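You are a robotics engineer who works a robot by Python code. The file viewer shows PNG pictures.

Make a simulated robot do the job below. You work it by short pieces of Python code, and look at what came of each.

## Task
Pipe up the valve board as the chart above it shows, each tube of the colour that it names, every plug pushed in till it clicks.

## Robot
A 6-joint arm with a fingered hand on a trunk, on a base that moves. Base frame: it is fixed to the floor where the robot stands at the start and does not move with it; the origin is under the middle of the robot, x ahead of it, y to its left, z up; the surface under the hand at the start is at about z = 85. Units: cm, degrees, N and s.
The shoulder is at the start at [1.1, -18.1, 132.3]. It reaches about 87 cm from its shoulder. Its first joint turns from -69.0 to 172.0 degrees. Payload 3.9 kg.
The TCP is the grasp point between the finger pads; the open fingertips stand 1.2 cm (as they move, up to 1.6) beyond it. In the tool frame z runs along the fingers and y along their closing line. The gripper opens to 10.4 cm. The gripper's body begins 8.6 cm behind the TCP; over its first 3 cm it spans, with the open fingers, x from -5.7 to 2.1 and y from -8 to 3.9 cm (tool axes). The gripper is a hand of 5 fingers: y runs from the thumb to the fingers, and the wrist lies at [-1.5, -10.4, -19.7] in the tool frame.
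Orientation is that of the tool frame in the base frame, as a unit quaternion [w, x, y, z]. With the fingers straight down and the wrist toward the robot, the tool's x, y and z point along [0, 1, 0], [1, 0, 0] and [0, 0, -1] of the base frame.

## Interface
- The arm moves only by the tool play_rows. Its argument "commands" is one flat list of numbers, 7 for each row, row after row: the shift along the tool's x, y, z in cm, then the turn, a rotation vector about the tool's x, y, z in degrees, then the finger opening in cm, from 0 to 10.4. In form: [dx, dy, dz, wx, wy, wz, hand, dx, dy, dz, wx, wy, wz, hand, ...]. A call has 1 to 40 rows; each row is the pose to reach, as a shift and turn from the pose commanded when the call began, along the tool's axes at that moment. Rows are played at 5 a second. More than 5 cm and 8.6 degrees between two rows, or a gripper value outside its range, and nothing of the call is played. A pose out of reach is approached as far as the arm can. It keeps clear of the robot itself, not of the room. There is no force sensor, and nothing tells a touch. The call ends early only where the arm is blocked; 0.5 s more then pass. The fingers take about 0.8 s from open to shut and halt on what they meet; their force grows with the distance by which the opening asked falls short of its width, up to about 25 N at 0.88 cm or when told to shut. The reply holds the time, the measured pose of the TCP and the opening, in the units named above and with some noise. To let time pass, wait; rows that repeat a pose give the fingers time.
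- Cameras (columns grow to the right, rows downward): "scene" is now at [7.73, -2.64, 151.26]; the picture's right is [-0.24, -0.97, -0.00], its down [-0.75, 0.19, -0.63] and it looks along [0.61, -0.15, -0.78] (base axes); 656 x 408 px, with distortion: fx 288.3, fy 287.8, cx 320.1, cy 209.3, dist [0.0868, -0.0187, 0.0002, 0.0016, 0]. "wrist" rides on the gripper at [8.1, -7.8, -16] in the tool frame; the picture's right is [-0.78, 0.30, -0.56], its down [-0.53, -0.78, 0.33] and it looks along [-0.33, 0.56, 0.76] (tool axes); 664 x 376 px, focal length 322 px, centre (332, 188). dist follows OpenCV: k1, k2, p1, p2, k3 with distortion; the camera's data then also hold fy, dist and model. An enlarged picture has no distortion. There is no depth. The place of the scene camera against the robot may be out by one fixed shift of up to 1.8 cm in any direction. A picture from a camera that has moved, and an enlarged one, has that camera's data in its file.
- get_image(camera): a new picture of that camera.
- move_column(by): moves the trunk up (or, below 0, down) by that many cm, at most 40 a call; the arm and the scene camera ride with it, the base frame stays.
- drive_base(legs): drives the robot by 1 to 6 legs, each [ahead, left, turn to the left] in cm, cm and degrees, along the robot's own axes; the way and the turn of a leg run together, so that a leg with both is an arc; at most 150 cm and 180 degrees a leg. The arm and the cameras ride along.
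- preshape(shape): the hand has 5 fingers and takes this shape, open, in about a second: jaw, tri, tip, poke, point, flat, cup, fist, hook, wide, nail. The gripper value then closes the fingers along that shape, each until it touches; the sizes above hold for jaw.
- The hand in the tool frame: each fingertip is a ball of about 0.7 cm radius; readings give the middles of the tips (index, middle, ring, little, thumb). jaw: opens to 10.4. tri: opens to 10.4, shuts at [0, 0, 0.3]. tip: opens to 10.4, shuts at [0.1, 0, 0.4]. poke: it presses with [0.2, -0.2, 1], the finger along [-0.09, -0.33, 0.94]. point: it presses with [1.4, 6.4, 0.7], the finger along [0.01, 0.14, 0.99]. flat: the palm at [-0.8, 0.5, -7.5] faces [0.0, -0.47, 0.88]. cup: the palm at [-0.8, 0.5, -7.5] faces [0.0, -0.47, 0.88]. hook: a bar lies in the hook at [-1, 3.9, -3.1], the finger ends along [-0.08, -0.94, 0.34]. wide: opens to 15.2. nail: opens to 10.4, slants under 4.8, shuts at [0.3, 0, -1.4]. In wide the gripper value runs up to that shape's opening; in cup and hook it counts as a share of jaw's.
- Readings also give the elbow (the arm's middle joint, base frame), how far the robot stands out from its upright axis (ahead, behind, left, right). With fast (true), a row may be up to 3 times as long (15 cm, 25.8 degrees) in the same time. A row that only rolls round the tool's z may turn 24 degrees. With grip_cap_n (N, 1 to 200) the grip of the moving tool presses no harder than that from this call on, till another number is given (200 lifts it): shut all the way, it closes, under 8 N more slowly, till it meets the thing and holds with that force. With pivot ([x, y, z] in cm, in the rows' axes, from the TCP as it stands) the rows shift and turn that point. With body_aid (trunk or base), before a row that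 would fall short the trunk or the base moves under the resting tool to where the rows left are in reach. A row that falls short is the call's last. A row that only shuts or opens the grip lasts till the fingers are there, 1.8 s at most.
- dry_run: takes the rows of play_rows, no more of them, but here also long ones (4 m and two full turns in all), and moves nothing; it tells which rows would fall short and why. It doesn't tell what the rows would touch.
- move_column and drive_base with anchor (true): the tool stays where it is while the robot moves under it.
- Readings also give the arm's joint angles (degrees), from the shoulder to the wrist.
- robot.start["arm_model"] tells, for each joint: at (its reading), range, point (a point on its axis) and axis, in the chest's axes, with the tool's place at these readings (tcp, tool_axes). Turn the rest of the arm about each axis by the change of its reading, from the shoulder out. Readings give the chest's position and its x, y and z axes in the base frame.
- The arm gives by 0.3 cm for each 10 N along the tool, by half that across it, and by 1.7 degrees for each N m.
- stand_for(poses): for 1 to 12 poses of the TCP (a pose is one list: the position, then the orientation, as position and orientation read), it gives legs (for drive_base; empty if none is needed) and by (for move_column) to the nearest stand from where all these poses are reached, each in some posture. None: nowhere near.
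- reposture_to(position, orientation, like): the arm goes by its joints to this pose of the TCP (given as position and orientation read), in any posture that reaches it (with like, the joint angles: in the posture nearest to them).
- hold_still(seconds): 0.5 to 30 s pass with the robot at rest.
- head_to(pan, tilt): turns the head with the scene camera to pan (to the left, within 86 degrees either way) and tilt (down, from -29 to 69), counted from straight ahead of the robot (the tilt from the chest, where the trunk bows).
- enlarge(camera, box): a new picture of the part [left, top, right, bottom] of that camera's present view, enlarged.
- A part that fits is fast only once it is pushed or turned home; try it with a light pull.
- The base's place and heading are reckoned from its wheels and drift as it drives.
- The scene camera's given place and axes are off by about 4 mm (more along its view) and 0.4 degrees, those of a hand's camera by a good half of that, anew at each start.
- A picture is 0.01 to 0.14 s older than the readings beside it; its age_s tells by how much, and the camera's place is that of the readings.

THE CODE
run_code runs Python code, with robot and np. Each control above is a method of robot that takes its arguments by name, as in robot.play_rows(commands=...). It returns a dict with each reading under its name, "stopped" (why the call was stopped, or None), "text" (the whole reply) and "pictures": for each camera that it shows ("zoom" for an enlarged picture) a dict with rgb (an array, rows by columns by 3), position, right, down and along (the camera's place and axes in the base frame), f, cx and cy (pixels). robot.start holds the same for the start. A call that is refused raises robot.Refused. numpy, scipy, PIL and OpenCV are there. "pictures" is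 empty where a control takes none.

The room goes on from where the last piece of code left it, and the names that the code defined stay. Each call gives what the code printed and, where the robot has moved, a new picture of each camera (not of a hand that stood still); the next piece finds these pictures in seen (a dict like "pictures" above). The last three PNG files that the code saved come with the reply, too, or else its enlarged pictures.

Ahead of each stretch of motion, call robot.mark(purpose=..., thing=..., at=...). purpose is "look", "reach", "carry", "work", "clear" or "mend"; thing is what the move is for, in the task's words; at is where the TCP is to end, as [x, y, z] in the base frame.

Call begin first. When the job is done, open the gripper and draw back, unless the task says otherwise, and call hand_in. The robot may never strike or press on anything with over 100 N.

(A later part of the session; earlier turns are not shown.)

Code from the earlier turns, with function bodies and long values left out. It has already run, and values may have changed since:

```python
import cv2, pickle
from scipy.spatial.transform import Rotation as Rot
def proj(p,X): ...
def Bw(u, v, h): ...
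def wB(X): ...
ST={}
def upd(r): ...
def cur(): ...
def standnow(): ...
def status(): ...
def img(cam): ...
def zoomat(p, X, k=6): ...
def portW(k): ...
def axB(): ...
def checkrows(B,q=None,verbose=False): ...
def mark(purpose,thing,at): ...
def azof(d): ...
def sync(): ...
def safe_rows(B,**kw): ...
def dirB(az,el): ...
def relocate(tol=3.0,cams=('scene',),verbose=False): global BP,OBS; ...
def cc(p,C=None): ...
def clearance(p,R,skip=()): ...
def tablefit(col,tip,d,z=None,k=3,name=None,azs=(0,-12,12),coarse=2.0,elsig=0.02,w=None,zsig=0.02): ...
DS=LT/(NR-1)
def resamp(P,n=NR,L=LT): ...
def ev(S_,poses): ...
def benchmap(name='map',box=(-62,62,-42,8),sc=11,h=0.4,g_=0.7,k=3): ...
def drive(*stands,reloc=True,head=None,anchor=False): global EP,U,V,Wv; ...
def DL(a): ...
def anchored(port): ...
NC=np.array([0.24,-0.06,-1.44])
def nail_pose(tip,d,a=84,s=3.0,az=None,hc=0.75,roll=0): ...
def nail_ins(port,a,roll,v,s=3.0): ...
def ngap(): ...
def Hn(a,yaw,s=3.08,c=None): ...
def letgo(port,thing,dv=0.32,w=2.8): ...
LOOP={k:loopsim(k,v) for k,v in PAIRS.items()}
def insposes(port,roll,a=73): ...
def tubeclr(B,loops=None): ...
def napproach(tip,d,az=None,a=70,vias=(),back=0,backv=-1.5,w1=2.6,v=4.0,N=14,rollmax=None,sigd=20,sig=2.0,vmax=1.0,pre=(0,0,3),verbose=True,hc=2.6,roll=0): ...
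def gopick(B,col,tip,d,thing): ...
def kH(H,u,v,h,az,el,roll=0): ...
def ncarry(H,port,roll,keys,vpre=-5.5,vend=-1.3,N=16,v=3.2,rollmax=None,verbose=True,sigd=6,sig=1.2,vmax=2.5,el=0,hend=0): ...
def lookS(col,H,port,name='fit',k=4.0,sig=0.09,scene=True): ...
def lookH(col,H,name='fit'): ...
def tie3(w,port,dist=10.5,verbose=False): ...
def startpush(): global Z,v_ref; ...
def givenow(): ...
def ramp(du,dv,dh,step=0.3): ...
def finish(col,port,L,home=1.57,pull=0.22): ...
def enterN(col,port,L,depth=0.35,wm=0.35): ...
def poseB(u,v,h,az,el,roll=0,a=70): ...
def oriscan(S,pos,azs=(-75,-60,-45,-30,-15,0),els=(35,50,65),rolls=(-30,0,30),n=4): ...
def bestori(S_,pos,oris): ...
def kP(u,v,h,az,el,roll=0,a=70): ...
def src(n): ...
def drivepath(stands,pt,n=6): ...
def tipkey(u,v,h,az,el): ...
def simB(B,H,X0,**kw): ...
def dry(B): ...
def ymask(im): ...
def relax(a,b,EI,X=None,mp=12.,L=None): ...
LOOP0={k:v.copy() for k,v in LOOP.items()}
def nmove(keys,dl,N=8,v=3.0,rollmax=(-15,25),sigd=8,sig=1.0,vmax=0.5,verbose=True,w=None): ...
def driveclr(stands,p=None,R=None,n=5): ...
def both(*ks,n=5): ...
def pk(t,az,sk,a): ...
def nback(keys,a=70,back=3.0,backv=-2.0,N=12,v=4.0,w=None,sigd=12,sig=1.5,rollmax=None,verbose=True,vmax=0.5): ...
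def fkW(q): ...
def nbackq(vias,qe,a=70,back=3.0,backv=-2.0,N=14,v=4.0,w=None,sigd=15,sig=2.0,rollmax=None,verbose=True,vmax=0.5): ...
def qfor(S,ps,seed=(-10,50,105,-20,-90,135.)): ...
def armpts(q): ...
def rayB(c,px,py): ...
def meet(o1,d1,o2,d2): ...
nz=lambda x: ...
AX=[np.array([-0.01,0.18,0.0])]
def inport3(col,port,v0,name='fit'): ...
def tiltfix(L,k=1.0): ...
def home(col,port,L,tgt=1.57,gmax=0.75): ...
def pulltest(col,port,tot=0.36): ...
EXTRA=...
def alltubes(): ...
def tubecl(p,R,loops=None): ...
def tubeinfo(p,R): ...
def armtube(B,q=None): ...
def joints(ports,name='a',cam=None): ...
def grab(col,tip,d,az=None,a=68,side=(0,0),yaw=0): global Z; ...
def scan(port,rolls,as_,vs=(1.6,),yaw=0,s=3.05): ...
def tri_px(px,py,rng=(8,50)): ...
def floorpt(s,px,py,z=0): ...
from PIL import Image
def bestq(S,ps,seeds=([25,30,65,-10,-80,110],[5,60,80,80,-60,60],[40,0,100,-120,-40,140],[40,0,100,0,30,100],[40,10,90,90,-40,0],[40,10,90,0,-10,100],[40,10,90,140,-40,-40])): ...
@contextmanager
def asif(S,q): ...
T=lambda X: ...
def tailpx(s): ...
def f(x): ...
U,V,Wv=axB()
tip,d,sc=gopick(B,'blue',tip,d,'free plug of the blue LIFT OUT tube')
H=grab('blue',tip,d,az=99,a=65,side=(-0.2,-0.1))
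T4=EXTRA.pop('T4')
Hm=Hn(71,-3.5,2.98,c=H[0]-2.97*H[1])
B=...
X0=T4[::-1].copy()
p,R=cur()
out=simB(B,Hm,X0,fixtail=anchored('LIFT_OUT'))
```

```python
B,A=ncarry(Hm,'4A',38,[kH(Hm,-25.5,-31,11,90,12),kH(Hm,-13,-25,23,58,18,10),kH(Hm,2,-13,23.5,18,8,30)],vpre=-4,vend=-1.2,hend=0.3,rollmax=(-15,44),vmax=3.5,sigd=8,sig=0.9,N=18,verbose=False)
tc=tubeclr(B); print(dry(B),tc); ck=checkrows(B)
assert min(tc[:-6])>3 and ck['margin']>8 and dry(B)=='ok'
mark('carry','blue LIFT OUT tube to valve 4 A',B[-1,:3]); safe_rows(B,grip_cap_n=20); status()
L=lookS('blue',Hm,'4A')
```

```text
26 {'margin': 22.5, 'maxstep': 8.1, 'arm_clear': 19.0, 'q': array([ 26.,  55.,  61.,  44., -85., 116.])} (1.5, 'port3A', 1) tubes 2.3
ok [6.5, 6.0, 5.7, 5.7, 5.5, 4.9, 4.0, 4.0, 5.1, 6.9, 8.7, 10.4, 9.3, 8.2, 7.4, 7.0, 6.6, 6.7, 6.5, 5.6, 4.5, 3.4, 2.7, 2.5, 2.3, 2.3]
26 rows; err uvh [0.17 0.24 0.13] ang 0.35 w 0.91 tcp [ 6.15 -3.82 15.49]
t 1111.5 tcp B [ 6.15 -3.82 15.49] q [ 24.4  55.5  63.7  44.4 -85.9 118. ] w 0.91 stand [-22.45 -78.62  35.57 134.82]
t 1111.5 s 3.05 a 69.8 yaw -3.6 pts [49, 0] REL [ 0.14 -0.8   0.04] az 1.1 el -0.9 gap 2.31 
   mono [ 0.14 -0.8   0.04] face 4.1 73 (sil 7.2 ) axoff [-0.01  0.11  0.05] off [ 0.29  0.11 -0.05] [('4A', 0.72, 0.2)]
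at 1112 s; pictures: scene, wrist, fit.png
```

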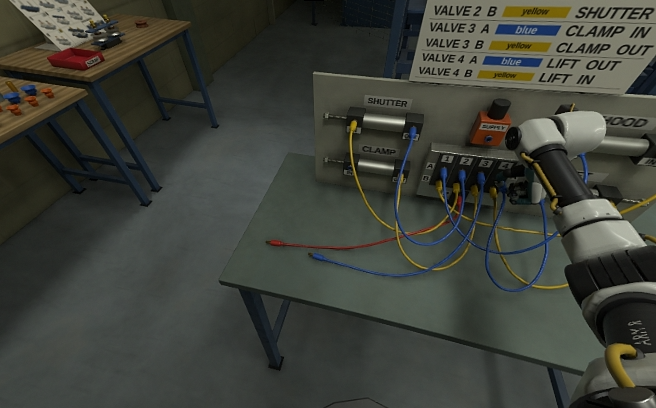

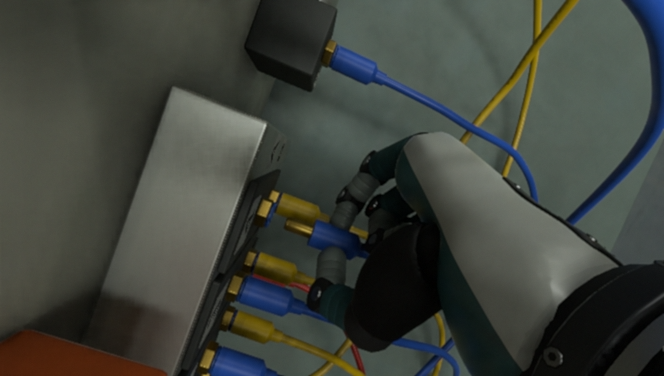

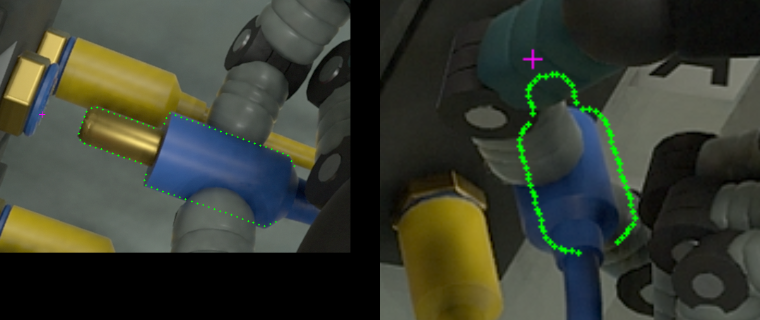

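```python
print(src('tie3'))
w=sync(); z=zoomat(w,portW('4A')-0.5*V,6); im=z['rgb'].copy(); im=cv2.resize(im,None,fx=2,fy=2,interpolation=cv2.INTER_CUBIC)
th=np.linspace(0,2*np.pi,40)
for k in ('4A','4B','3A'):
    for r_ in (0.42,0.78):
        for t in th:
            x=proj(cc(z),portW(k)+r_*(np.cos(t)*U+np.sin(t)*Wv))*2; cv2.circle(im,(int(x[0]),int(x[1])),1,(0,255,0),-1)
Image.fromarray(im).save('/tmp/a.png')
```

```text
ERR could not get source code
at 1112 s; pictures: a.png
```

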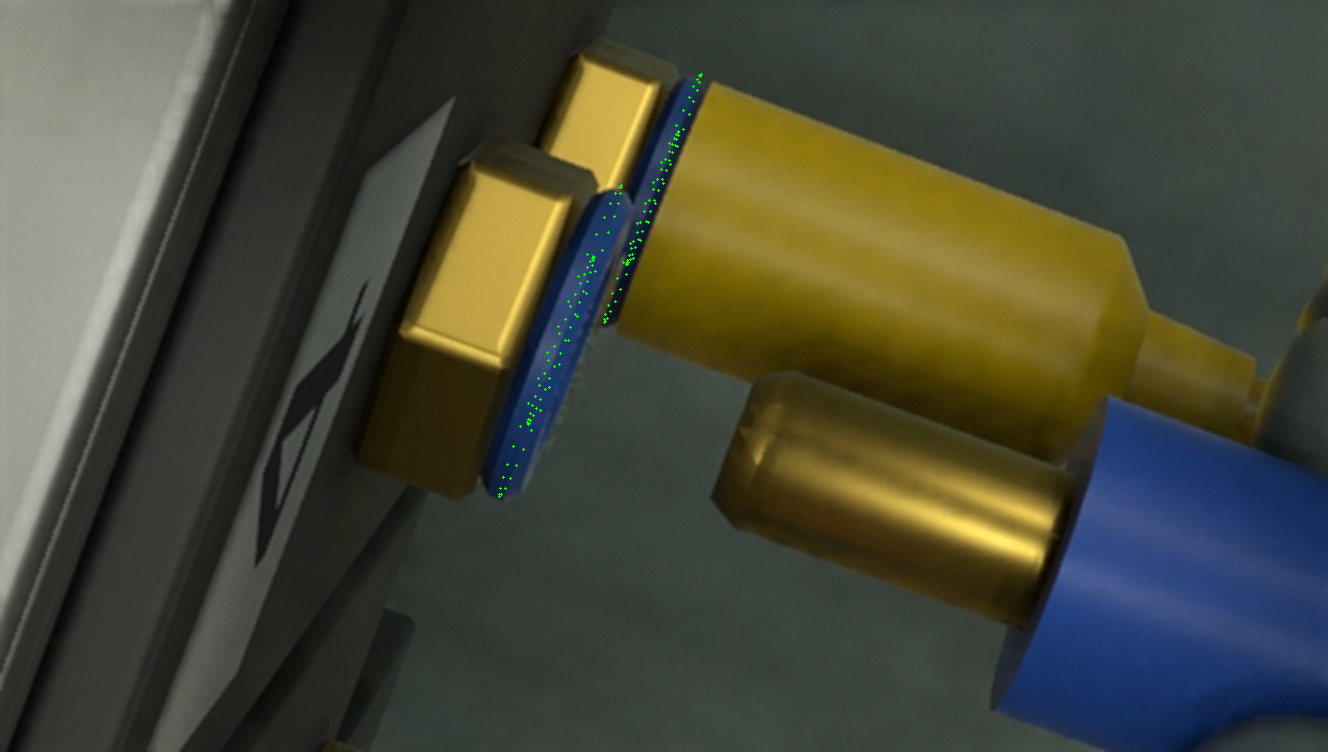

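```python
if '_tie3' not in globals(): _tie3=tie3
FIXOFF=[None]
def tie3(w,port,*a,**k):
    if FIXOFF[0] is not None: return FIXOFF[0][0]*U+FIXOFF[0][1]*V+FIXOFF[0][2]*Wv,[]
    return _tie3(w,port,*a,**k)
FIXOFF[0]=(0.01,0.1,0.0)
L=lookS('blue',L['H'],'4A'); print(ngap())
```

```text
t 1111.5 s 3.05 a 69.9 yaw -3.7 pts [50, 19] REL [-0.14 -0.81  0.06] az 1.0 el -0.7 gap 2.31 
   mono [-0.15 -0.81  0.06] face 4.1 73 (sil 8.1 ) axoff [-0.02  0.12  0.07] off [0.01 0.1  0.  ] []
[ 2.31 -0.04 -1.38 -1.5   0.39  0.27]
at 1112 s; pictures: fit.png
```

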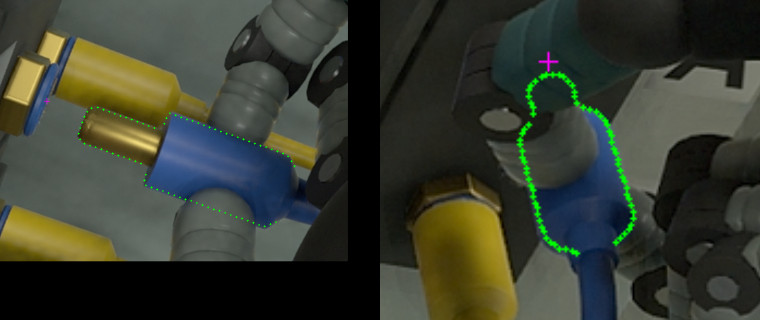

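```python
AX[0]=np.array([-0.02,0.12,0.07])
mark('work','blue plug into valve 4 A',cur()[0]+2.4*V)
L,ok=enterN('blue','4A',L,depth=0.42); print(ok)
```

```text
t 1112.7 depth (0.36, 0.94) off [0.01 0.1  0.  ] 0 cmd 1.23 moved 1.29 pinch [ 0.01 -2.55  0.26] [ 2.32 -0.05 -1.38 -1.63  0.39  0.34]
   depth 0.38 az 1.1 el -1.5 a 69.6 pts 39 face 4.3 73 fit 4.1 axis at pinch [ 0.06 -2.55  0.13]
True
at 1113 s; pictures: scene, wrist, a.png, fit.png
```

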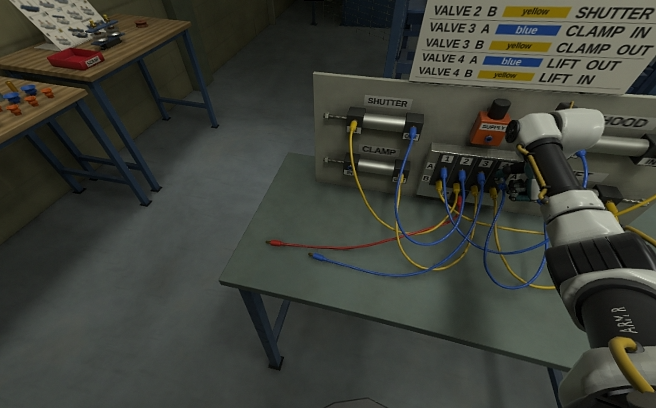

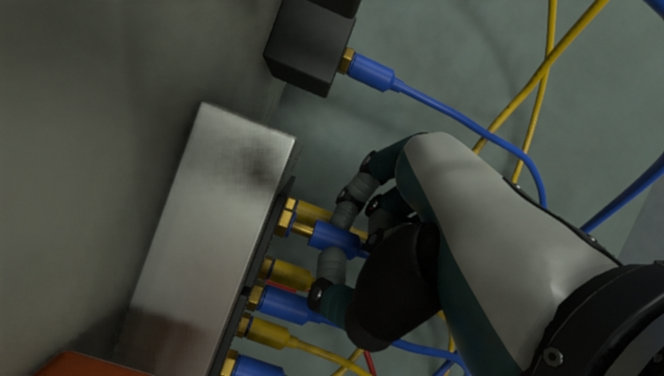

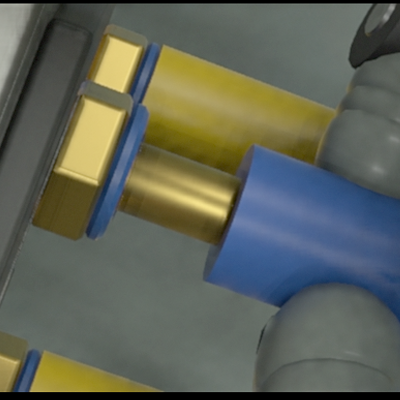

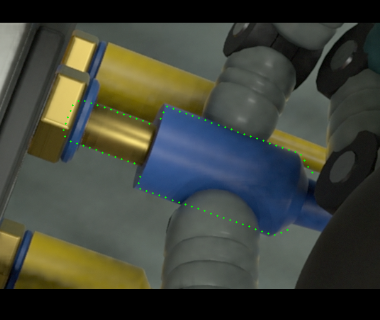

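```python
L,ok=home('blue','4A',L); print(ok); joints(['4A','3A','LIFT_OUT','2A'],name='j0')
```

```text
t 1113.9 depth (0.86, 0.7) off [0.01 0.1  0.  ] 0 cmd 2.01 moved 1.83 pinch [-0.03 -2.    0.03] [ 2.25 -0.05 -1.38 -1.64  0.53  0.22]
   depth 0.96 az 1.9 el 0.1 a 70.2 pts 44 face 5.2 73 fit 5.4 axis at pinch [ 0.02 -2.01 -0.1 ]
   give 0.18 s 2.96
t 1115.0 depth (1.69, 0.59) off [0.01 0.1  0.  ] 0 cmd 3.14 moved 2.71 pinch [ 0.02 -1.21  0.02] [ 2.39 -0.08 -1.36 -1.64  0.4   0.15]
   depth 1.77 az 3.0 el 1.2 a 70.5 pts 30 face 6.6 73 fit 6.7 axis at pinch [ 0.07 -1.21 -0.11]
   give 0.42 s 2.98
True
camera at [11.1  1.9 33.8]
at 1115 s; pictures: scene, wrist, a.png, fit.png, j0.png
```

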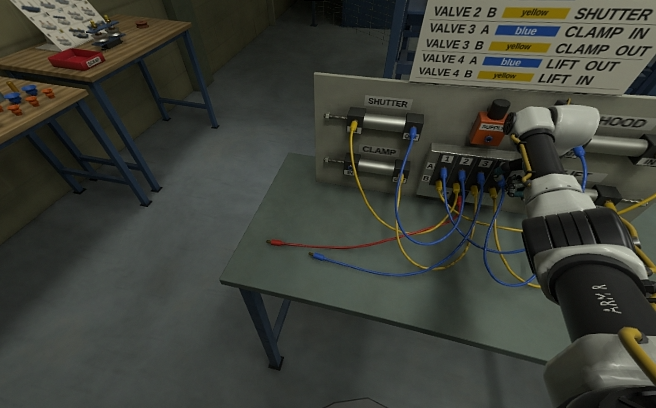

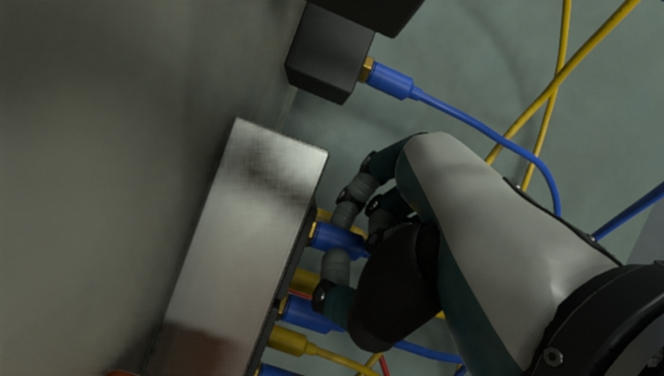

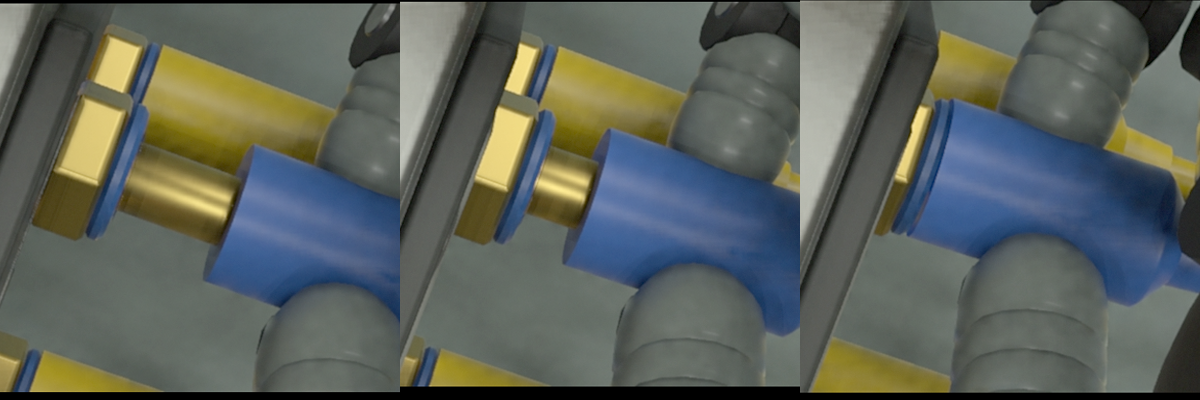

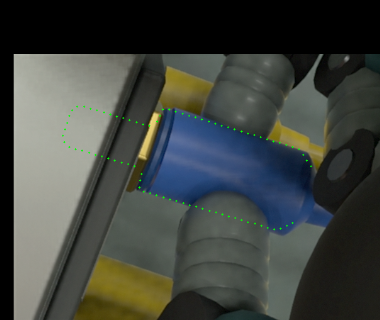

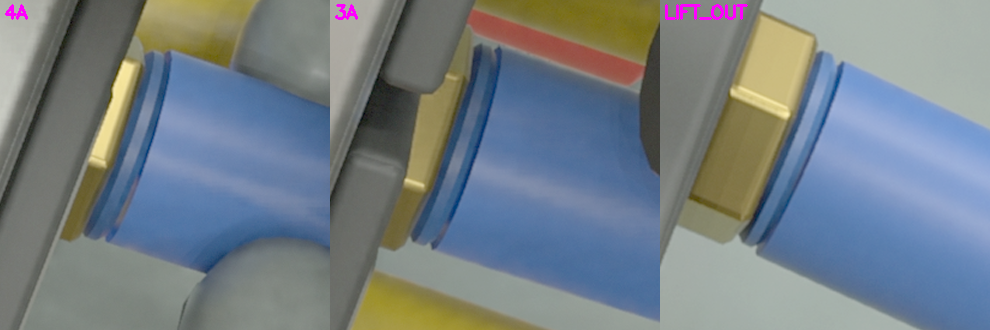

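```python
mark('work','blue plug in valve 4 A, light pull',cur()[0]-0.4*V)
pulltest('blue','4A',0.42); joints(['4A','3A','LIFT_OUT','4B'],name='j1')
```

```text
t 1116.1 depth (1.46, 0.54) off [0.01 0.1  0.  ] 0 cmd 2.29 moved 2.38 pinch [-0.07 -1.45  0.1 ] [ 2.34 -0.03 -1.38 -1.59  0.56  0.17]
pull give -0.09
camera at [10.9  1.5 34. ]
at 1116 s; pictures: scene, wrist, a.png, j1.png
```

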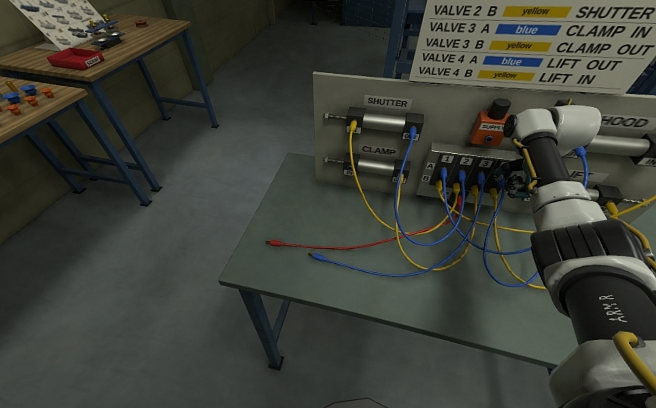

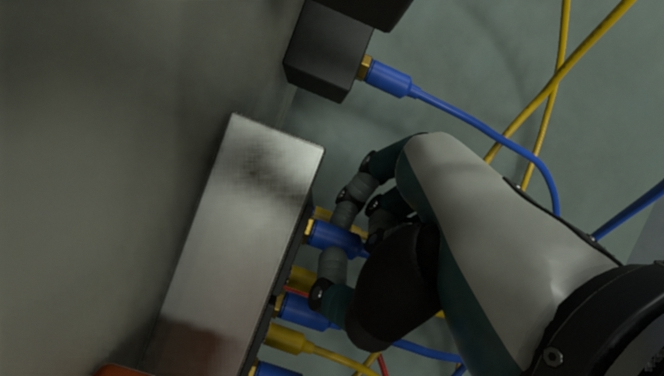

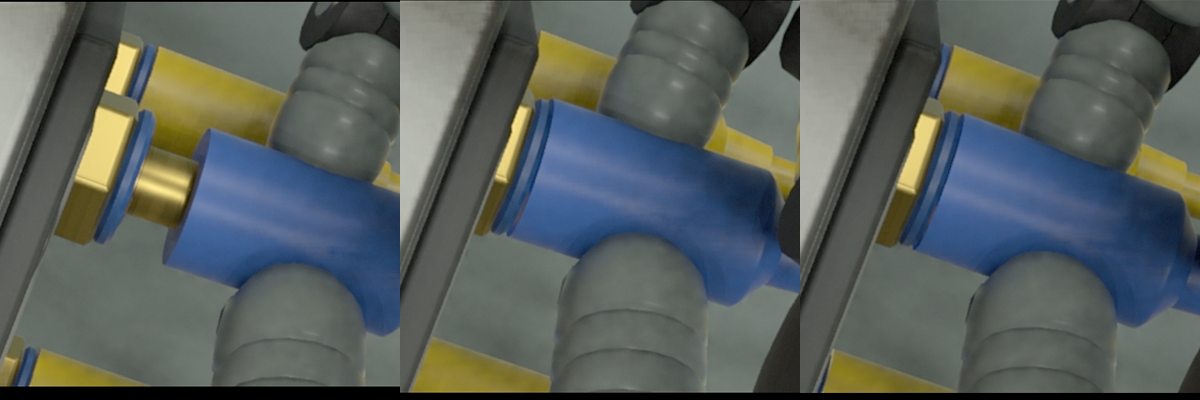

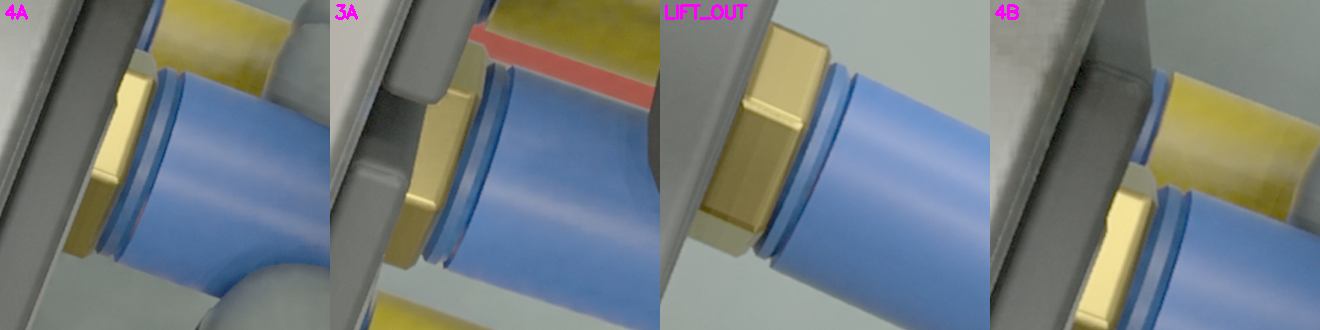

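```python
letgo('4A','blue tube in valve 4 A',dv=0.2,w=2.2); FIXOFF[0]=None
Xs=out[-1].copy(); LOOP['4A']=Xs; LOOP0['4A']=Xs.copy()
S=standnow()
for r in (-20,0,15,30): print('HOOD_IN',r,[int(ev([S],insposes('HOOD_IN',r,a))[0].min()) for a in (60,70)])
for r in (0,15,30,45,60): print('SUP',r,[int(ev([S],insposes('SUP',r,a))[0].min()) for a in (66,72,78)])
scan('SUP',(0,15,30,45,60),(66,70,74),vs=(1.6,))
tip,d,sc=tablefit('red',Bw(-52.1,-23.9,0.75),dirB(95,0),k=6,w=img('scene'),name='fit')
for sk in (-20,-10,0,8):
    M,Q=ev([S],pk(wB(tip)[:2],azof(d),sk,65)); print(sk,M.ravel().round(0),Q[0,0].round(0))
benchmap('map',box=(-60,20,-40,2),sc=17,k=4)
```

```text
HOOD_IN -20 [2, -61]
HOOD_IN 0 [-50, -56]
HOOD_IN 15 [-56, -60]
HOOD_IN 30 [-60, -64]
SUP 0 [10, 7, 6]
SUP 15 [8, 5, 3]
SUP 30 [13, 9, 5]
SUP 45 [22, 18, 12]
SUP 60 [14, 22, -14]
SUP 66 0:1.8pply/0 15:1.8pply/0 30:1.8pply/5 45:1.8pply/5 60:1.8pply/0
SUP 70 0:1.8pply/5 15:1.8pply/5 30:1.8pply/5 45:1.8pply/5 60:1.8pply/5
SUP 74 0:0.8hart/cam 15:0.8hart/cam 30:0.8hart/cam 45:0.8hart/cam 60:0.8hart/cam
plug [-51.96 -24.18   0.76] az 96.0 el 0.4 score 1.0
-20 [6. 5.] [ 23. -16.  56. -44. -44.  82.]
-10 [5. 4.] [ 22. -15.  60. -32. -42.  64.]
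0 [5. 5.] [ 22. -12.  63. -17. -42.  47.]
8 [6. 5.] [ 23. -10.  64.  -6. -44.  33.]
at 1118 s; pictures: scene, wrist, fit.png, map.png
```

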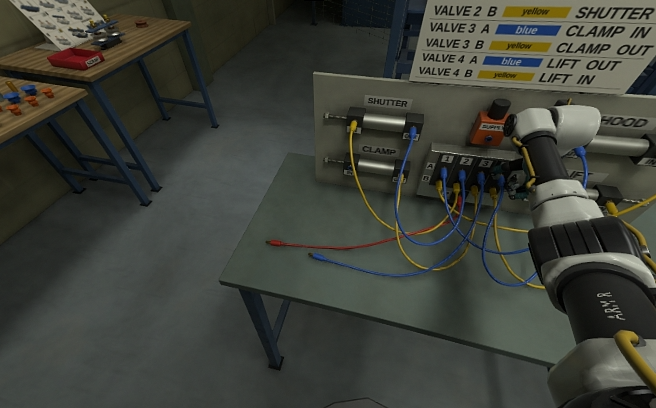

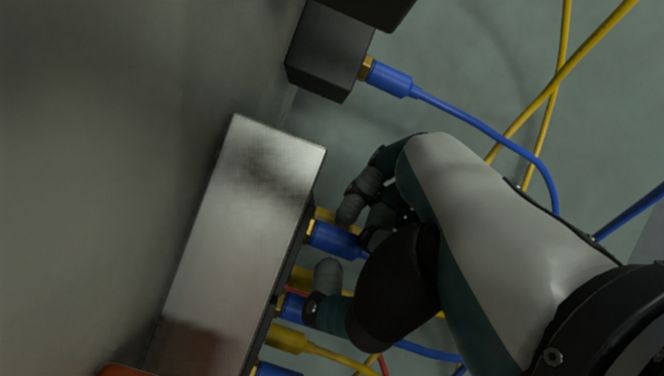

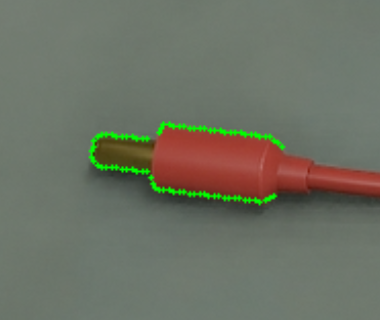

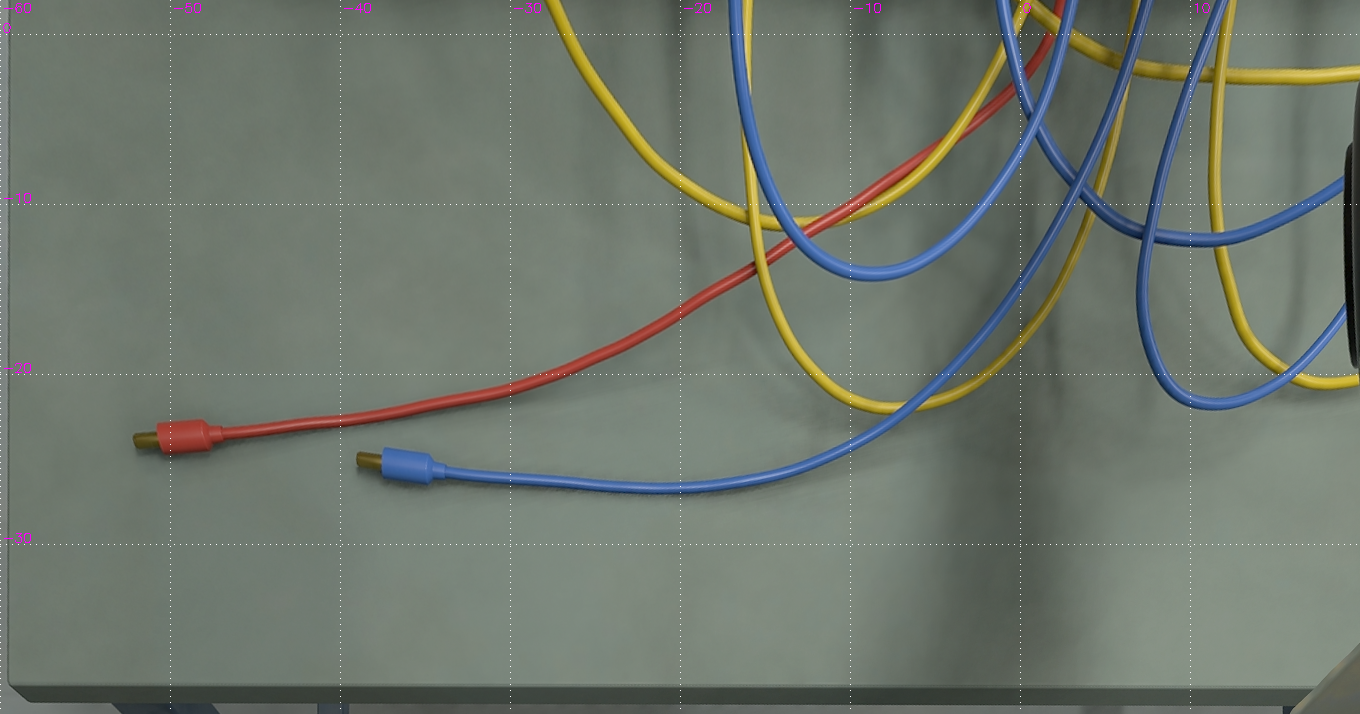

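```python
EXTRA['B4']=resamp([(2.3,1.6,16.4),(2.3,-3,16.4),(2,-8,16),(0,-14,13),(-3,-20,7),(-8,-24,2),(-14,-25.9,0.4),(-20,-26.7,.3),(-27,-26.4,.3),(-34,-25.7,.5),(-39,-25,.8)])
B=napproach(tip,d,az=96,a=64,vias=[kP(6,-12,23,0,0,34,70),kP(-12,-26,24,45,0,12,68),kP(-37,-27,15,82,0,0,66)],back=3,backv=-1.6,w1=2.5,hc=2.8,pre=(0,-0.4,3),N=22,vmax=2.5,sigd=10,sig=1.2)
print(dry(B)); print(tubeclr(B)); print(armtube(B)); print([clearance(b[:3],Rot.from_quat(b[3:7]).as_matrix(),skip=('table','port4A'))[0] for b in B[:10]])
pg,Rg=nail_pose(tip,d,a=64,az=96,hc=0.4); B2=np.vstack([B,np.r_[pg,B[-1,3:]]]); print(dry(B2))
```

```text
[ 8. -4. 18.] az 2 el -8 roll 38 [ 26.  58.  61.  47. -87. 115.] det -0.57
[ 6. -9. 20.] az 5 el -14 roll 30 [ 15.  65.  80.  53. -97. 124.] det -0.43
[  2. -14.  22.] az 12 el -18 roll 25 [   7.   70.   96.   59. -102.  129.] det -0.28
[ -4. -18.  22.] az 24 el -20 roll 27 [   4.   71.  107.   63. -103.  129.] det -0.22
[ -9. -22.  22.] az 38 el -19 roll 32 [   3.   69.  116.   66. -103.  125.] det -0.21
[-15. -25.  21.] az 52 el -15 roll 35 [   4.   62.  122.   63. -103.  117.] det -0.24
[-20. -26.  20.] az 61 el -7 roll 39 [   7.   49.  122.   56. -103.  107.] det -0.36
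[-27. -26.  17.] az 68 el 1 roll 41 [  11.   33.  117.   46. -103.   94.] det -0.58
[-33. -27.  15.] az 76 el 4 roll 40 [  17.   17.  108.   34. -103.   79.] det -0.85
[-39. -26.  12.] az 83 el 4 roll 36 [ 23.   4.  97.  19. -99.  64.] det -1.17
[-45. -25.   8.] az 89 el 1 roll 23 [ 25.  -6.  84.   2. -83.  52.] det -1.41
[-49. -24.   4.] az 96 el 0 roll 0 [ 20. -14.  76. -16. -52.  43.] det -1.15
25 {'margin': 8.9, 'maxstep': 11.8, 'arm_clear': 18.5, 'q': array([ 21., -13.,  70., -16., -47.,  45.])} (5.6, 'knob', 'cam') tubes 4.0
would fall short: row 22, 23, 24, 25 (row 22: the arm would meet the robot's body; short by 1.6 cm and 6.0 degrees; no clear posture reaches the last pose from here; it does with the base 7.1 cm ahead
[1.1, 2.1, 2.4, 4.4, 5.9, 7.2, 7.7, 8.9, 10.7, 10.8, 8.8, 6.5, 4.4, 4.5, 4.0, 4.3, 5.7, 7.0, 9.3, 11.0, 12.5, 14.0, 14.9, 14.7, 14.6]
[8.6, 9.8, 13.0, 16.9, 20.2, 22.0, 22.3, 22.1, 21.8, 21.9, 21.5, 20.1, 18.1, 15.9, 14.1, 12.9, 12.1, 10.8, 11.0, 12.1, 13.6, 15.0, 15.9, 15.6, 15.5]
[(2.0, 'chart', 'cam'), (3.2, 'portHOOD_OUT', 8), (4.1, 'portHOOD_OUT', 7), (5.6, 'knob', 'cam'), (5.8, 'knob', 'cam'), (7.5, 'knob', 'cam'), (9.6, 'knob', 'cam'), (12.9, 'knob', 'cam'), (14.3, 'portSHUT_OUT', 'cam'), (15.3, 'portSHUT_OUT', 'cam')]
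would fall short: row 22, 23, 24, 25, 26 (row 22: the arm would meet the robot's body; short by 1.6 cm and 6.0 degrees; no clear posture reaches the last pose from here; it does with the base 7.1 cm a
at 1118 s; pictures: scene, wrist
```

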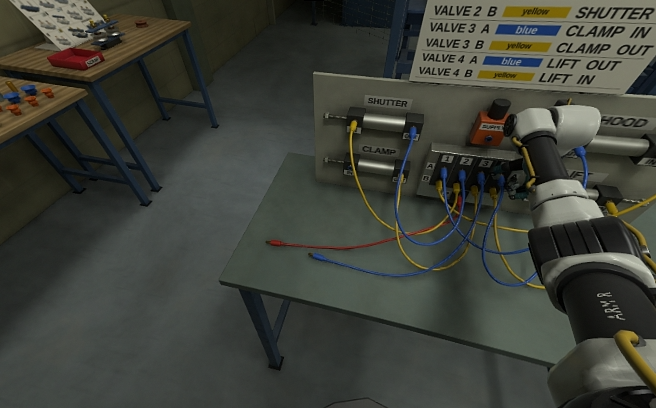

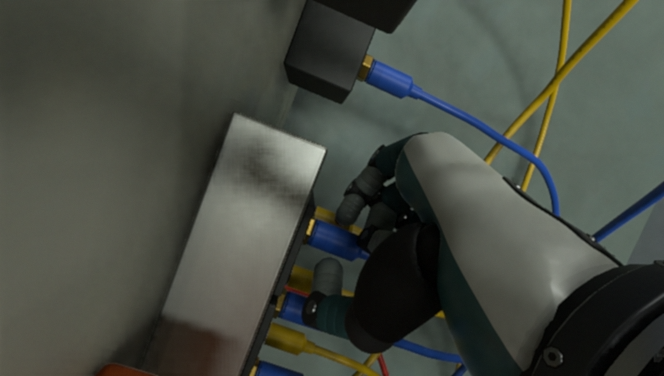

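```python
Ss=[(u,v,h,z) for u in range(-42,-9,4) for v in (-69,-72,-75,-78) for h in (25,30,35,40,45,50,55) for z in (134.8,)]
M,Q=ev(Ss,pk(wB(tip)[:2],azof(d),0,64)); mr=np.minimum(M.min(0),Q[:,:,1].min(0)+10); 
ms={r:ev(Ss,[(wB(nail_ins('SUP',71,r,v)[0]),0,r,0,71) for v in (-5,-2,2.6)])[0].min(0) for r in (15,30,45,55)}
mm=np.max(list(ms.values()),0); m=np.minimum(mr,mm)
for i in np.argsort(-m)[:16]: print(Ss[i],round(mr[i]),Q[0,i].round(0),{r:int(v[i]) for r,v in ms.items()})
```

```text
(-34, -78, 35, 134.8) 4 [  8.  -3.  85.  -2. -49.  38.] {15: 10, 30: -50, 45: -52, 55: -50}
(-38, -78, 30, 134.8) 4 [  8.  -3.  87.   3. -51.  31.] {15: 15, 30: -50, 45: -53, 55: -56}
(-42, -75, 25, 134.8) 2 [  3.  -5.  93.   5. -53.  25.] {15: 15, 30: -14, 45: -53, 55: -56}
(-38, -75, 30, 134.8) 1 [  3.  -6.  92.   0. -51.  31.] {15: 12, 30: -50, 45: -50, 55: -50}
(-22, -78, 40, 134.8) 0 [ 19.  -9.  68. -16. -44.  50.] {15: 4, 30: -50, 45: -55, 55: -56}
(-18, -78, 45, 134.8) 2 [ 21.  -8.  64. -20. -43.  57.] {15: 0, 30: -55, 45: -59, 55: -63}
(-30, -78, 35, 134.8) 0 [ 12.  -7.  79.  -7. -47.  39.] {15: 10, 30: -2, 45: -51, 55: -51}
(-34, -78, 30, 134.8) -1 [ 11.  -8.  81.  -3. -49.  32.] {15: 11, 30: 16, 45: -50, 55: -53}
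(-42, -72, 25, 134.8) -1 [ -1.  -8.  98.   3. -53.  24.] {15: 15, 30: -11, 45: -14, 55: -51}
(-26, -78, 35, 134.8) -1 [ 17. -11.  72. -12. -45.  42.] {15: 4, 30: 12, 45: -50, 55: -50}
(-10, -78, 45, 134.8) -2 [ 36. -11.  38. -33. -33.  72.] {15: -53, 30: 5, 45: -52, 55: -55}
(-30, -78, 30, 134.8) -2 [ 15. -12.  75.  -8. -46.  35.] {15: 7, 30: 12, 45: 17, 55: -50}
(-18, -78, 40, 134.8) -3 [ 24. -12.  58. -22. -40.  55.] {15: -50, 30: 9, 45: -52, 55: -55}
(-34, -78, 25, 134.8) -3 [ 14. -12.  77.  -4. -48.  28.] {15: 11, 30: -50, 45: -52, 55: -54}
(-38, -75, 25, 134.8) -4 [  6. -10.  89.  -0. -52.  25.] {15: 11, 30: 15, 45: -50, 55: -53}
(-34, -75, 30, 134.8) -4 [  7. -10.  87.  -5. -50.  32.] {15: 10, 30: 1, 45: -50, 55: -50}
at 1118 s; pictures: none, as the robot has not moved
```

```python
tipR,dR=tip,d
tipB,dB,sc=tablefit('blue',Bw(-39,-25,0.75),dirB(83,0),k=6,w=img('scene'))
Ss=[(u,v,h,z) for u in range(-60,-33,3) for v in (-69,-72,-75,-78) for h in (15,20,25,30,35,40) for z in (134.8,129)]
mr=ev(Ss,pk(wB(tipR)[:2],azof(dR),0,64))[0].min(0); mb=ev(Ss,pk(wB(tipB)[:2],azof(dB),0,64))[0].min(0)
ms={r:ev(Ss,[(wB(nail_ins('SUP',71,r,v)[0]),0,r,0,71) for v in (-4,2.6)])[0].min(0) for r in (-20,-5,10,20)}
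mc={r:ev(Ss,[(wB(nail_ins('CLAMP_IN',71,r,v)[0]),0,r,0,71) for v in (-4,2.6)])[0].min(0) for r in (-45,-35,-28)}
S_=np.max(list(ms.values()),0); C_=np.max(list(mc.values()),0)
for nm,m in (('all',np.min([mr,mb,S_,C_],0)),('red',np.minimum(mr,S_)),('blue',np.minimum(mb,C_))):
    print(nm)
    for i in np.argsort(-m)[:7]: print('  ',Ss[i],round(mr[i]),{r:int(v[i]) for r,v in ms.items()},round(mb[i]),{r:int(v[i]) for r,v in mc.items()})
scan('CLAMP_IN',(-50,-45,-40,-35,-30,-25,-20,0,20,40,60),(66,70,74),vs=(1.6,))
scan('SUP',(-30,-20,-10,0,10,20),(70,74),vs=(1.6,))
```

```text
plug [-38.93 -25.22   0.78] az 82.9 el 1.1 score 1.0
all
   (-51, -72, 25, 129) 17 {-20: 20, -5: 19, 10: 14, 20: -10} 16 {-45: -52, -35: 11, -28: 16}
   (-57, -69, 15, 129) 16 {-20: 27, -5: 19, 10: -50, 20: -53} 18 {-45: 7, -35: 13, -28: 14}
   (-54, -72, 20, 129) 17 {-20: 23, -5: 16, 10: -50, 20: -53} 21 {-45: -57, -35: 3, -28: 14}
   (-60, -69, 20, 134.8) 27 {-20: 21, -5: 13, 10: -52, 20: -55} 14 {-45: -50, -35: 14, -28: 16}
   (-57, -69, 20, 134.8) 20 {-20: 30, -5: 27, 10: 6, 20: -52} 22 {-45: -54, -35: 11, -28: 13}
   (-54, -69, 20, 129) 15 {-20: 22, -5: 19, 10: 19, 20: 7} 13 {-45: 12, -35: 12, -28: 12}
   (-54, -69, 25, 134.8) 19 {-20: 12, -5: -51, 10: -53, 20: -53} 18 {-45: -1, -35: 14, -28: 15}
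red
   (-57, -72, 25, 129) 24 {-20: 24, -5: 13, 10: -51, 20: -55} -15 {-45: 8, -35: 19, -28: 20}
   (-54, -72, 25, 129) 24 {-20: 24, -5: 20, 10: 0, 20: -52} 3 {-45: 1, -35: 15, -28: 16}
   (-51, -75, 30, 129) 26 {-20: 23, -5: 7, 10: -50, 20: -53} 5 {-45: -60, -35: -8, -28: 9}
   (-51, -75, 30, 134.8) 22 {-20: 22, -5: 18, 10: -50, 20: -53} 24 {-45: -72, -35: -63, -28: -57}
   (-60, -69, 20, 134.8) 27 {-20: 21, -5: 13, 10: -52, 20: -55} 14 {-45: -50, -35: 14, -28: 16}
   (-57, -69, 20, 129) 22 {-20: 26, -5: 24, 10: 9, 20: -52} 1 {-45: 12, -35: 13, -28: 13}
   (-60, -69, 20, 129) 22 {-20: 27, -5: 16, 10: -51, 20: -55} -50 {-45: 16, -35: 16, -28: 17}
blue
   (-51, -69, 15, 129) 1 {-20: 23, -5: 17, 10: 13, 20: 12} 20 {-45: -53, -35: 9, -28: 17}
   (-45, -69, 20, 129) -6 {-20: 13, -5: 8, 10: 7, 20: 9} 16 {-45: -56, -35: 5, -28: 16}
   (-48, -72, 35, 134.8) 20 {-20: -56, -5: -62, 10: -66, 20: -67} 18 {-45: -57, -35: 6, -28: 15}
   (-48, -69, 20, 129) 0 {-20: 16, -5: 11, 10: 11, 20: 13} 18 {-45: -5, -35: 14, -28: 15}
   (-51, -72, 25, 129) 17 {-20: 20, -5: 19, 10: 14, 20: -10} 16 {-45: -52, -35: 11, -28: 16}
   (-54, -69, 15, 129) 9 {-20: 26, -5: 21, 10: 16, 20: -50} 21 {-45: -1, -35: 15, -28: 15}
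   (-45, -69, 25, 129) 0 {-20: 9, -5: 1, 10: -51, 20: -53} 17 {-45: 1, -35: 15, -28: 14}
CLAMP_IN 66 -50:1.7LAMP/0 -45:1.7LAMP/0 -40:1.7LAMP/5 -35:1.7LAMP/5 -30:1.7LAMP/5 -25:1.7LAMP/5 -20:0.3Trod/cam 0:0.5Trod/cam 20:0.0SHUT/cam 40:0.0SHUT/cam 60:0.0SHUT/cam
CLAMP_IN 70 -50:1.7LAMP/5 -45:1.7LAMP/5 -40:1.7LAMP/5 -35:1.7LAMP/5 -30:1.7LAMP/5 -25:1.4Trod/cam -20:0.6Trod/cam 0:0.0Trod/cam 20:-0.3T_IN/9 40:0.0SHUT/cam 60:0.0SHUT/cam
CLAMP_IN 74 -50:1.7LAMP/5 -45:1.6LAMP/5 -40:1.6LAMP/5 -35:1.6LAMP/5 -30:1.2oard/cam -25:1.1oard/cam -20:0.1Trod/cam 0:0.0Trod/cam 20:-1.2T_IN/9 40:-0.6T_IN/9 60:-0.1_OUT/11
SUP 70 -30:1.8pply/5 -20:1.8pply/5 -10:1.8pply/5 0:1.8pply/5 10:1.8pply/5 20:1.8pply/5
SUP 74 -30:0.8hart/cam -20:0.8hart/cam -10:0.8hart/cam 0:0.8hart/cam 10:0.8hart/cam 20:0.8hart/cam
at 1118 s; pictures: 3544_zoom.png
```

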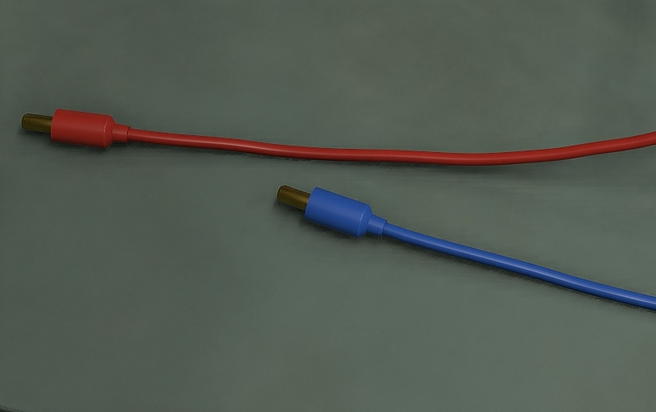

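```python
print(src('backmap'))
for S in [(-53,-70.5,22,129),(-52,-71,24,129),(-54,-70,21,129),(-53,-70,23,130)]:
    print(S,[int(ev([S],ps)[0].min()) for ps in (pk(wB(tipR)[:2],azof(dR),0,64),pk(wB(tipB)[:2],azof(dB),0,64),insposes('SUP',0,71),insposes('SUP',10,71),insposes('CLAMP_IN',-30,71),insposes('CLAMP_IN',-36,71))])
S3=(-53,-70.3,22.5,129.3)
m,qe=bestq(S3,poseB(-44,-27,15,80,0,0,66)); print(m,qe)
pe,Re=fkW(qe); print(wB(pe+Re@NC),azof(Re@DL(66)))
B=nbackq([kP(6,-12,23,0,0,30,70)],qe,a=66,back=3,backv=-1.6,N=16,w=2.6,sigd=10,sig=1.2,vmax=2.5)
print(driveclr([S3[:3]],pe,Re,n=6))
```

```text
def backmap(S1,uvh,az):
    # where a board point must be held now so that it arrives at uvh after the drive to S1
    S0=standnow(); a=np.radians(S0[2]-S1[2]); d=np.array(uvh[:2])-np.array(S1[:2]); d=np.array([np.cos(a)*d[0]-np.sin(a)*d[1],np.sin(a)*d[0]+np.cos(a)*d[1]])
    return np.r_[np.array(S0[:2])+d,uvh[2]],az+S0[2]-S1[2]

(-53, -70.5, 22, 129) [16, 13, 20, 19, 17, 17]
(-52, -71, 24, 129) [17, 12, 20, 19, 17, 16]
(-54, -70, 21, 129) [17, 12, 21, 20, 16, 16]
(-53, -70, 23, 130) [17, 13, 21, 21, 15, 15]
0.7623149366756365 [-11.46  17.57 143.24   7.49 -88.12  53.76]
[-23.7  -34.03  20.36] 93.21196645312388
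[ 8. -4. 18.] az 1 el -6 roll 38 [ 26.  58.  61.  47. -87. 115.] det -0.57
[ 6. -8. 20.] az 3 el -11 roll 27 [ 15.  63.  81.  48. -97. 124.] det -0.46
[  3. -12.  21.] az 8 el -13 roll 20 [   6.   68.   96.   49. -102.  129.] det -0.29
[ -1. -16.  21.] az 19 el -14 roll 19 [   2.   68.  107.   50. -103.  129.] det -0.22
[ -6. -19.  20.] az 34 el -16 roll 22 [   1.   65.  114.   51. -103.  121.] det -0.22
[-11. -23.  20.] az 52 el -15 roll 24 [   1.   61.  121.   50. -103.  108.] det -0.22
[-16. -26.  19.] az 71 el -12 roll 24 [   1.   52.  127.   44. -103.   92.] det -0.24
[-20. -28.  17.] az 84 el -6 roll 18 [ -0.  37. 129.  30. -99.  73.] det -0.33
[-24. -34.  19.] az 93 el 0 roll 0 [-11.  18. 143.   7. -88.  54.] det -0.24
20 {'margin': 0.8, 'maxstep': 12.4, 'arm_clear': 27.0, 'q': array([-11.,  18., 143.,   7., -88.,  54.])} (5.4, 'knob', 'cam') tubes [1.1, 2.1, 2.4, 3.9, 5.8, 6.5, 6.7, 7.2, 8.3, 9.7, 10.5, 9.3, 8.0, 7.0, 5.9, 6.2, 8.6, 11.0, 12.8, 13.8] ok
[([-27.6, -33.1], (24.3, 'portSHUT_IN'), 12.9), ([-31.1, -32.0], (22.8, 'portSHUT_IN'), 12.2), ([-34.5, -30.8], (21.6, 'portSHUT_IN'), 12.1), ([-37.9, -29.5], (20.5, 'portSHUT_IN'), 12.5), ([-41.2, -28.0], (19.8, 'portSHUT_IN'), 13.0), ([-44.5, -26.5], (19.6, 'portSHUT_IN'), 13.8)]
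at 1118 s; pictures: scene, wrist
```

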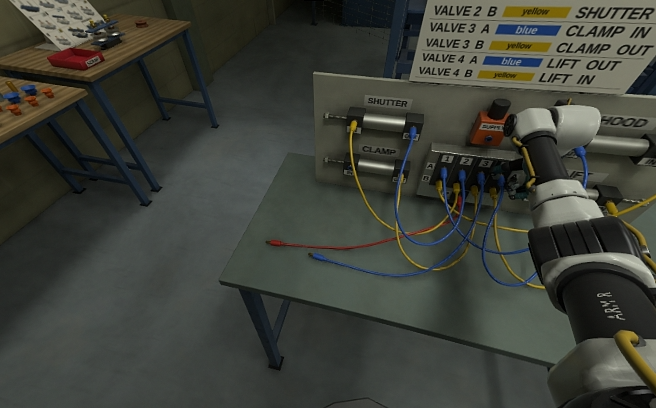

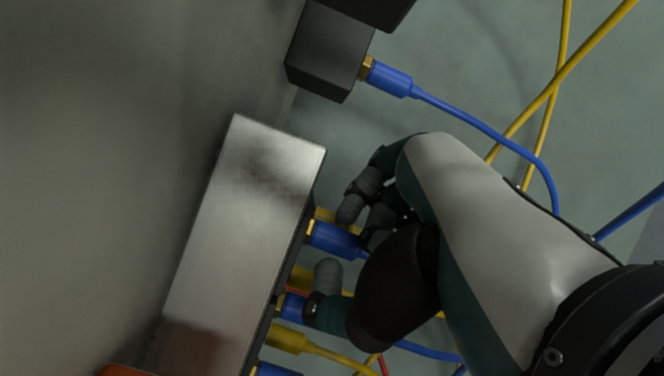

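```python
m,qe=bestq(S3,poseB(-48,-23.5,9.5,88,0,0,65)); print(m,qe)
pe,Re=fkW(qe); print(wB(pe+Re@NC),azof(Re@DL(65)))
B=nbackq([kP(6,-12,23,0,0,30,70),kP(-11,-26,22,50,-5,15,68)],qe,a=66,back=3,backv=-1.6,N=17,w=2.6,sigd=10,sig=1.2,vmax=2.5)
print(driveclr([S3[:3]],pe,Re,n=6)); print(armtube(B))
P=drivepath([S3[:3]],wB(pe),6); print(P[:,:3].tolist())
```

```text
14.768910448964817 [ -6.62   9.93 129.23   9.96 -78.35  40.12]
[-28.41 -31.55  14.87] 101.21198340755896
[ 8. -4. 18.] az 1 el -6 roll 38 [ 26.  58.  61.  47. -87. 115.] det -0.57
[ 6. -8. 20.] az 7 el -6 roll 10 [ 13.  56.  86.  23. -99. 118.] det -0.56
[  3. -13.  21.] az 15 el -3 roll -8 [   2.   52.  104.    3. -103.  116.] det -0.45
[ -1. -17.  21.] az 25 el -2 roll -14 [  -5.   44.  116.  -12. -103.  108.] det -0.42
[ -6. -21.  21.] az 34 el -4 roll -14 [  -6.   34.  124.  -20. -103.   96.] det -0.41
[-10. -24.  20.] az 43 el -7 roll -10 [  -4.   24.  128.  -22. -103.   82.] det -0.41
[-16. -26.  18.] az 56 el -10 roll -3 [  -1.   16.  128.  -18. -102.   69.] det -0.46
[-21. -28.  16.] az 74 el -9 roll 3 [ -1.  11. 128.  -9. -96.  57.] det -0.49
[-26. -30.  14.] az 93 el -3 roll 3 [ -4.  10. 128.   3. -85.  46.] det -0.51
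23 {'margin': 11.7, 'maxstep': 9.6, 'arm_clear': 27.2, 'q': array([ -7.,  10., 129.,  10., -78.,  40.])} (2.4, 'port4A', 4) tubes [1.1, 2.1, 2.2, 2.6, 3.3, 4.1, 5.2, 6.2, 7.3, 8.5, 10.0, 11.7, 12.5, 11.3, 9.3, 7.6, 6.9, 7.0, 7.8, 8.1, 8.8, 9.5, 10.0] ok
[([-32.2, -30.5], (22.5, 'portSHUT_IN'), 9.9), ([-35.6, -29.2], (21.4, 'portSHUT_IN'), 9.8), ([-38.9, -27.9], (20.7, 'portSHUT_IN'), 10.0), ([-42.2, -26.4], (20.0, 'portSHUT_IN'), 10.7), ([-45.4, -24.8], (19.8, 'portSHUT_IN'), 11.8), ([-48.6, -23.0], (19.6, 'portSHUT_IN'), 13.4)]
[8.6, 9.7, 11.7, 14.1, 16.6, 16.8, 16.2, 16.2, 16.9, 18.6, 20.6, 22.9, 24.8, 25.8, 26.1, 26.0, 25.4, 24.6, 23.9, 23.3, 22.9, 22.8, 22.7]
[[-27.7, -77.7, 33.4], [-32.8, -76.6, 31.2], [-38.0, -75.3, 29.0], [-43.0, -73.8, 26.9], [-48.1, -72.2, 24.7], [-53.0, -70.3, 22.5]]
at 1118 s; pictures: scene, wrist
```

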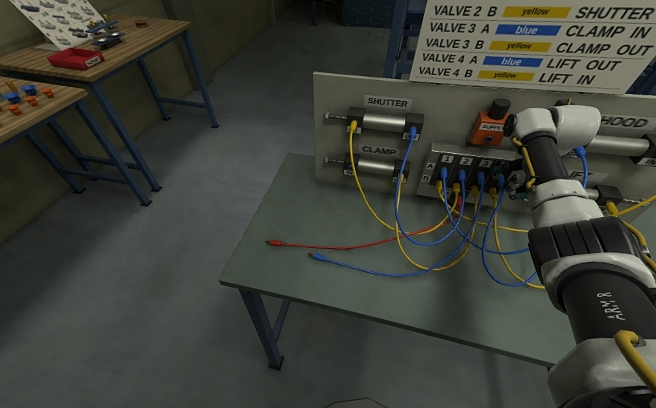

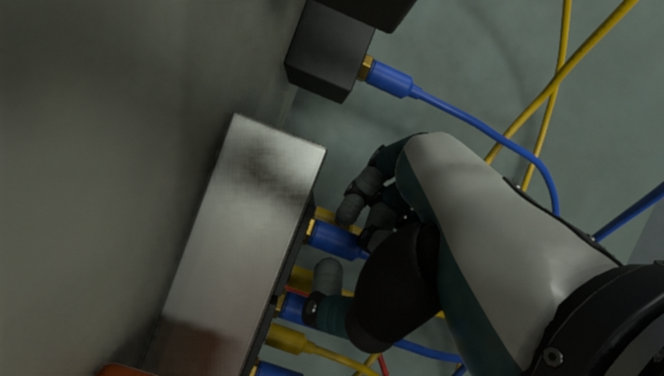

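```python
S3=(-53,-70.7,22.5,129.3)
mark('clear','blue tube in valve 4 A',B[-1,:3]); safe_rows(B)
mark('reach','free plug of the red tube',Bw(-48.6,-23.4,8.2))
drive(S3[:3],reloc=False,head=(-30,48))
upd(robot.move_column(by=S3[3]-ST['chest position'][2])); sync(); status()
ob=relocate(tol=3.0); U,V,Wv=axB(); status()
```

```text
23 rows; err uvh [-0.02  0.09 -0.22] ang 0.75 w 2.6 tcp [-28.83 -31.48  13.24]
stand [-53.51 -71.    22.17 134.85]
t 1128.0 tcp B [-48.28 -23.69   7.82] q [ -6.4  10.1 129.3   9.7 -78.1  40.1] w 2.6 stand [-53.5  -70.99  22.17 129.29]
shift [-0.35 -0.46] -0.32 n 2 res 0.01
t 1128.0 tcp B [-48.55 -23.53   7.82] q [ -6.4  10.1 129.3   9.7 -78.1  40.1] w 2.6 stand [-53.51 -70.87  22.48 129.29]
at 1128 s; pictures: scene, wrist, 3557_zoom.png, 3558_zoom.png
```

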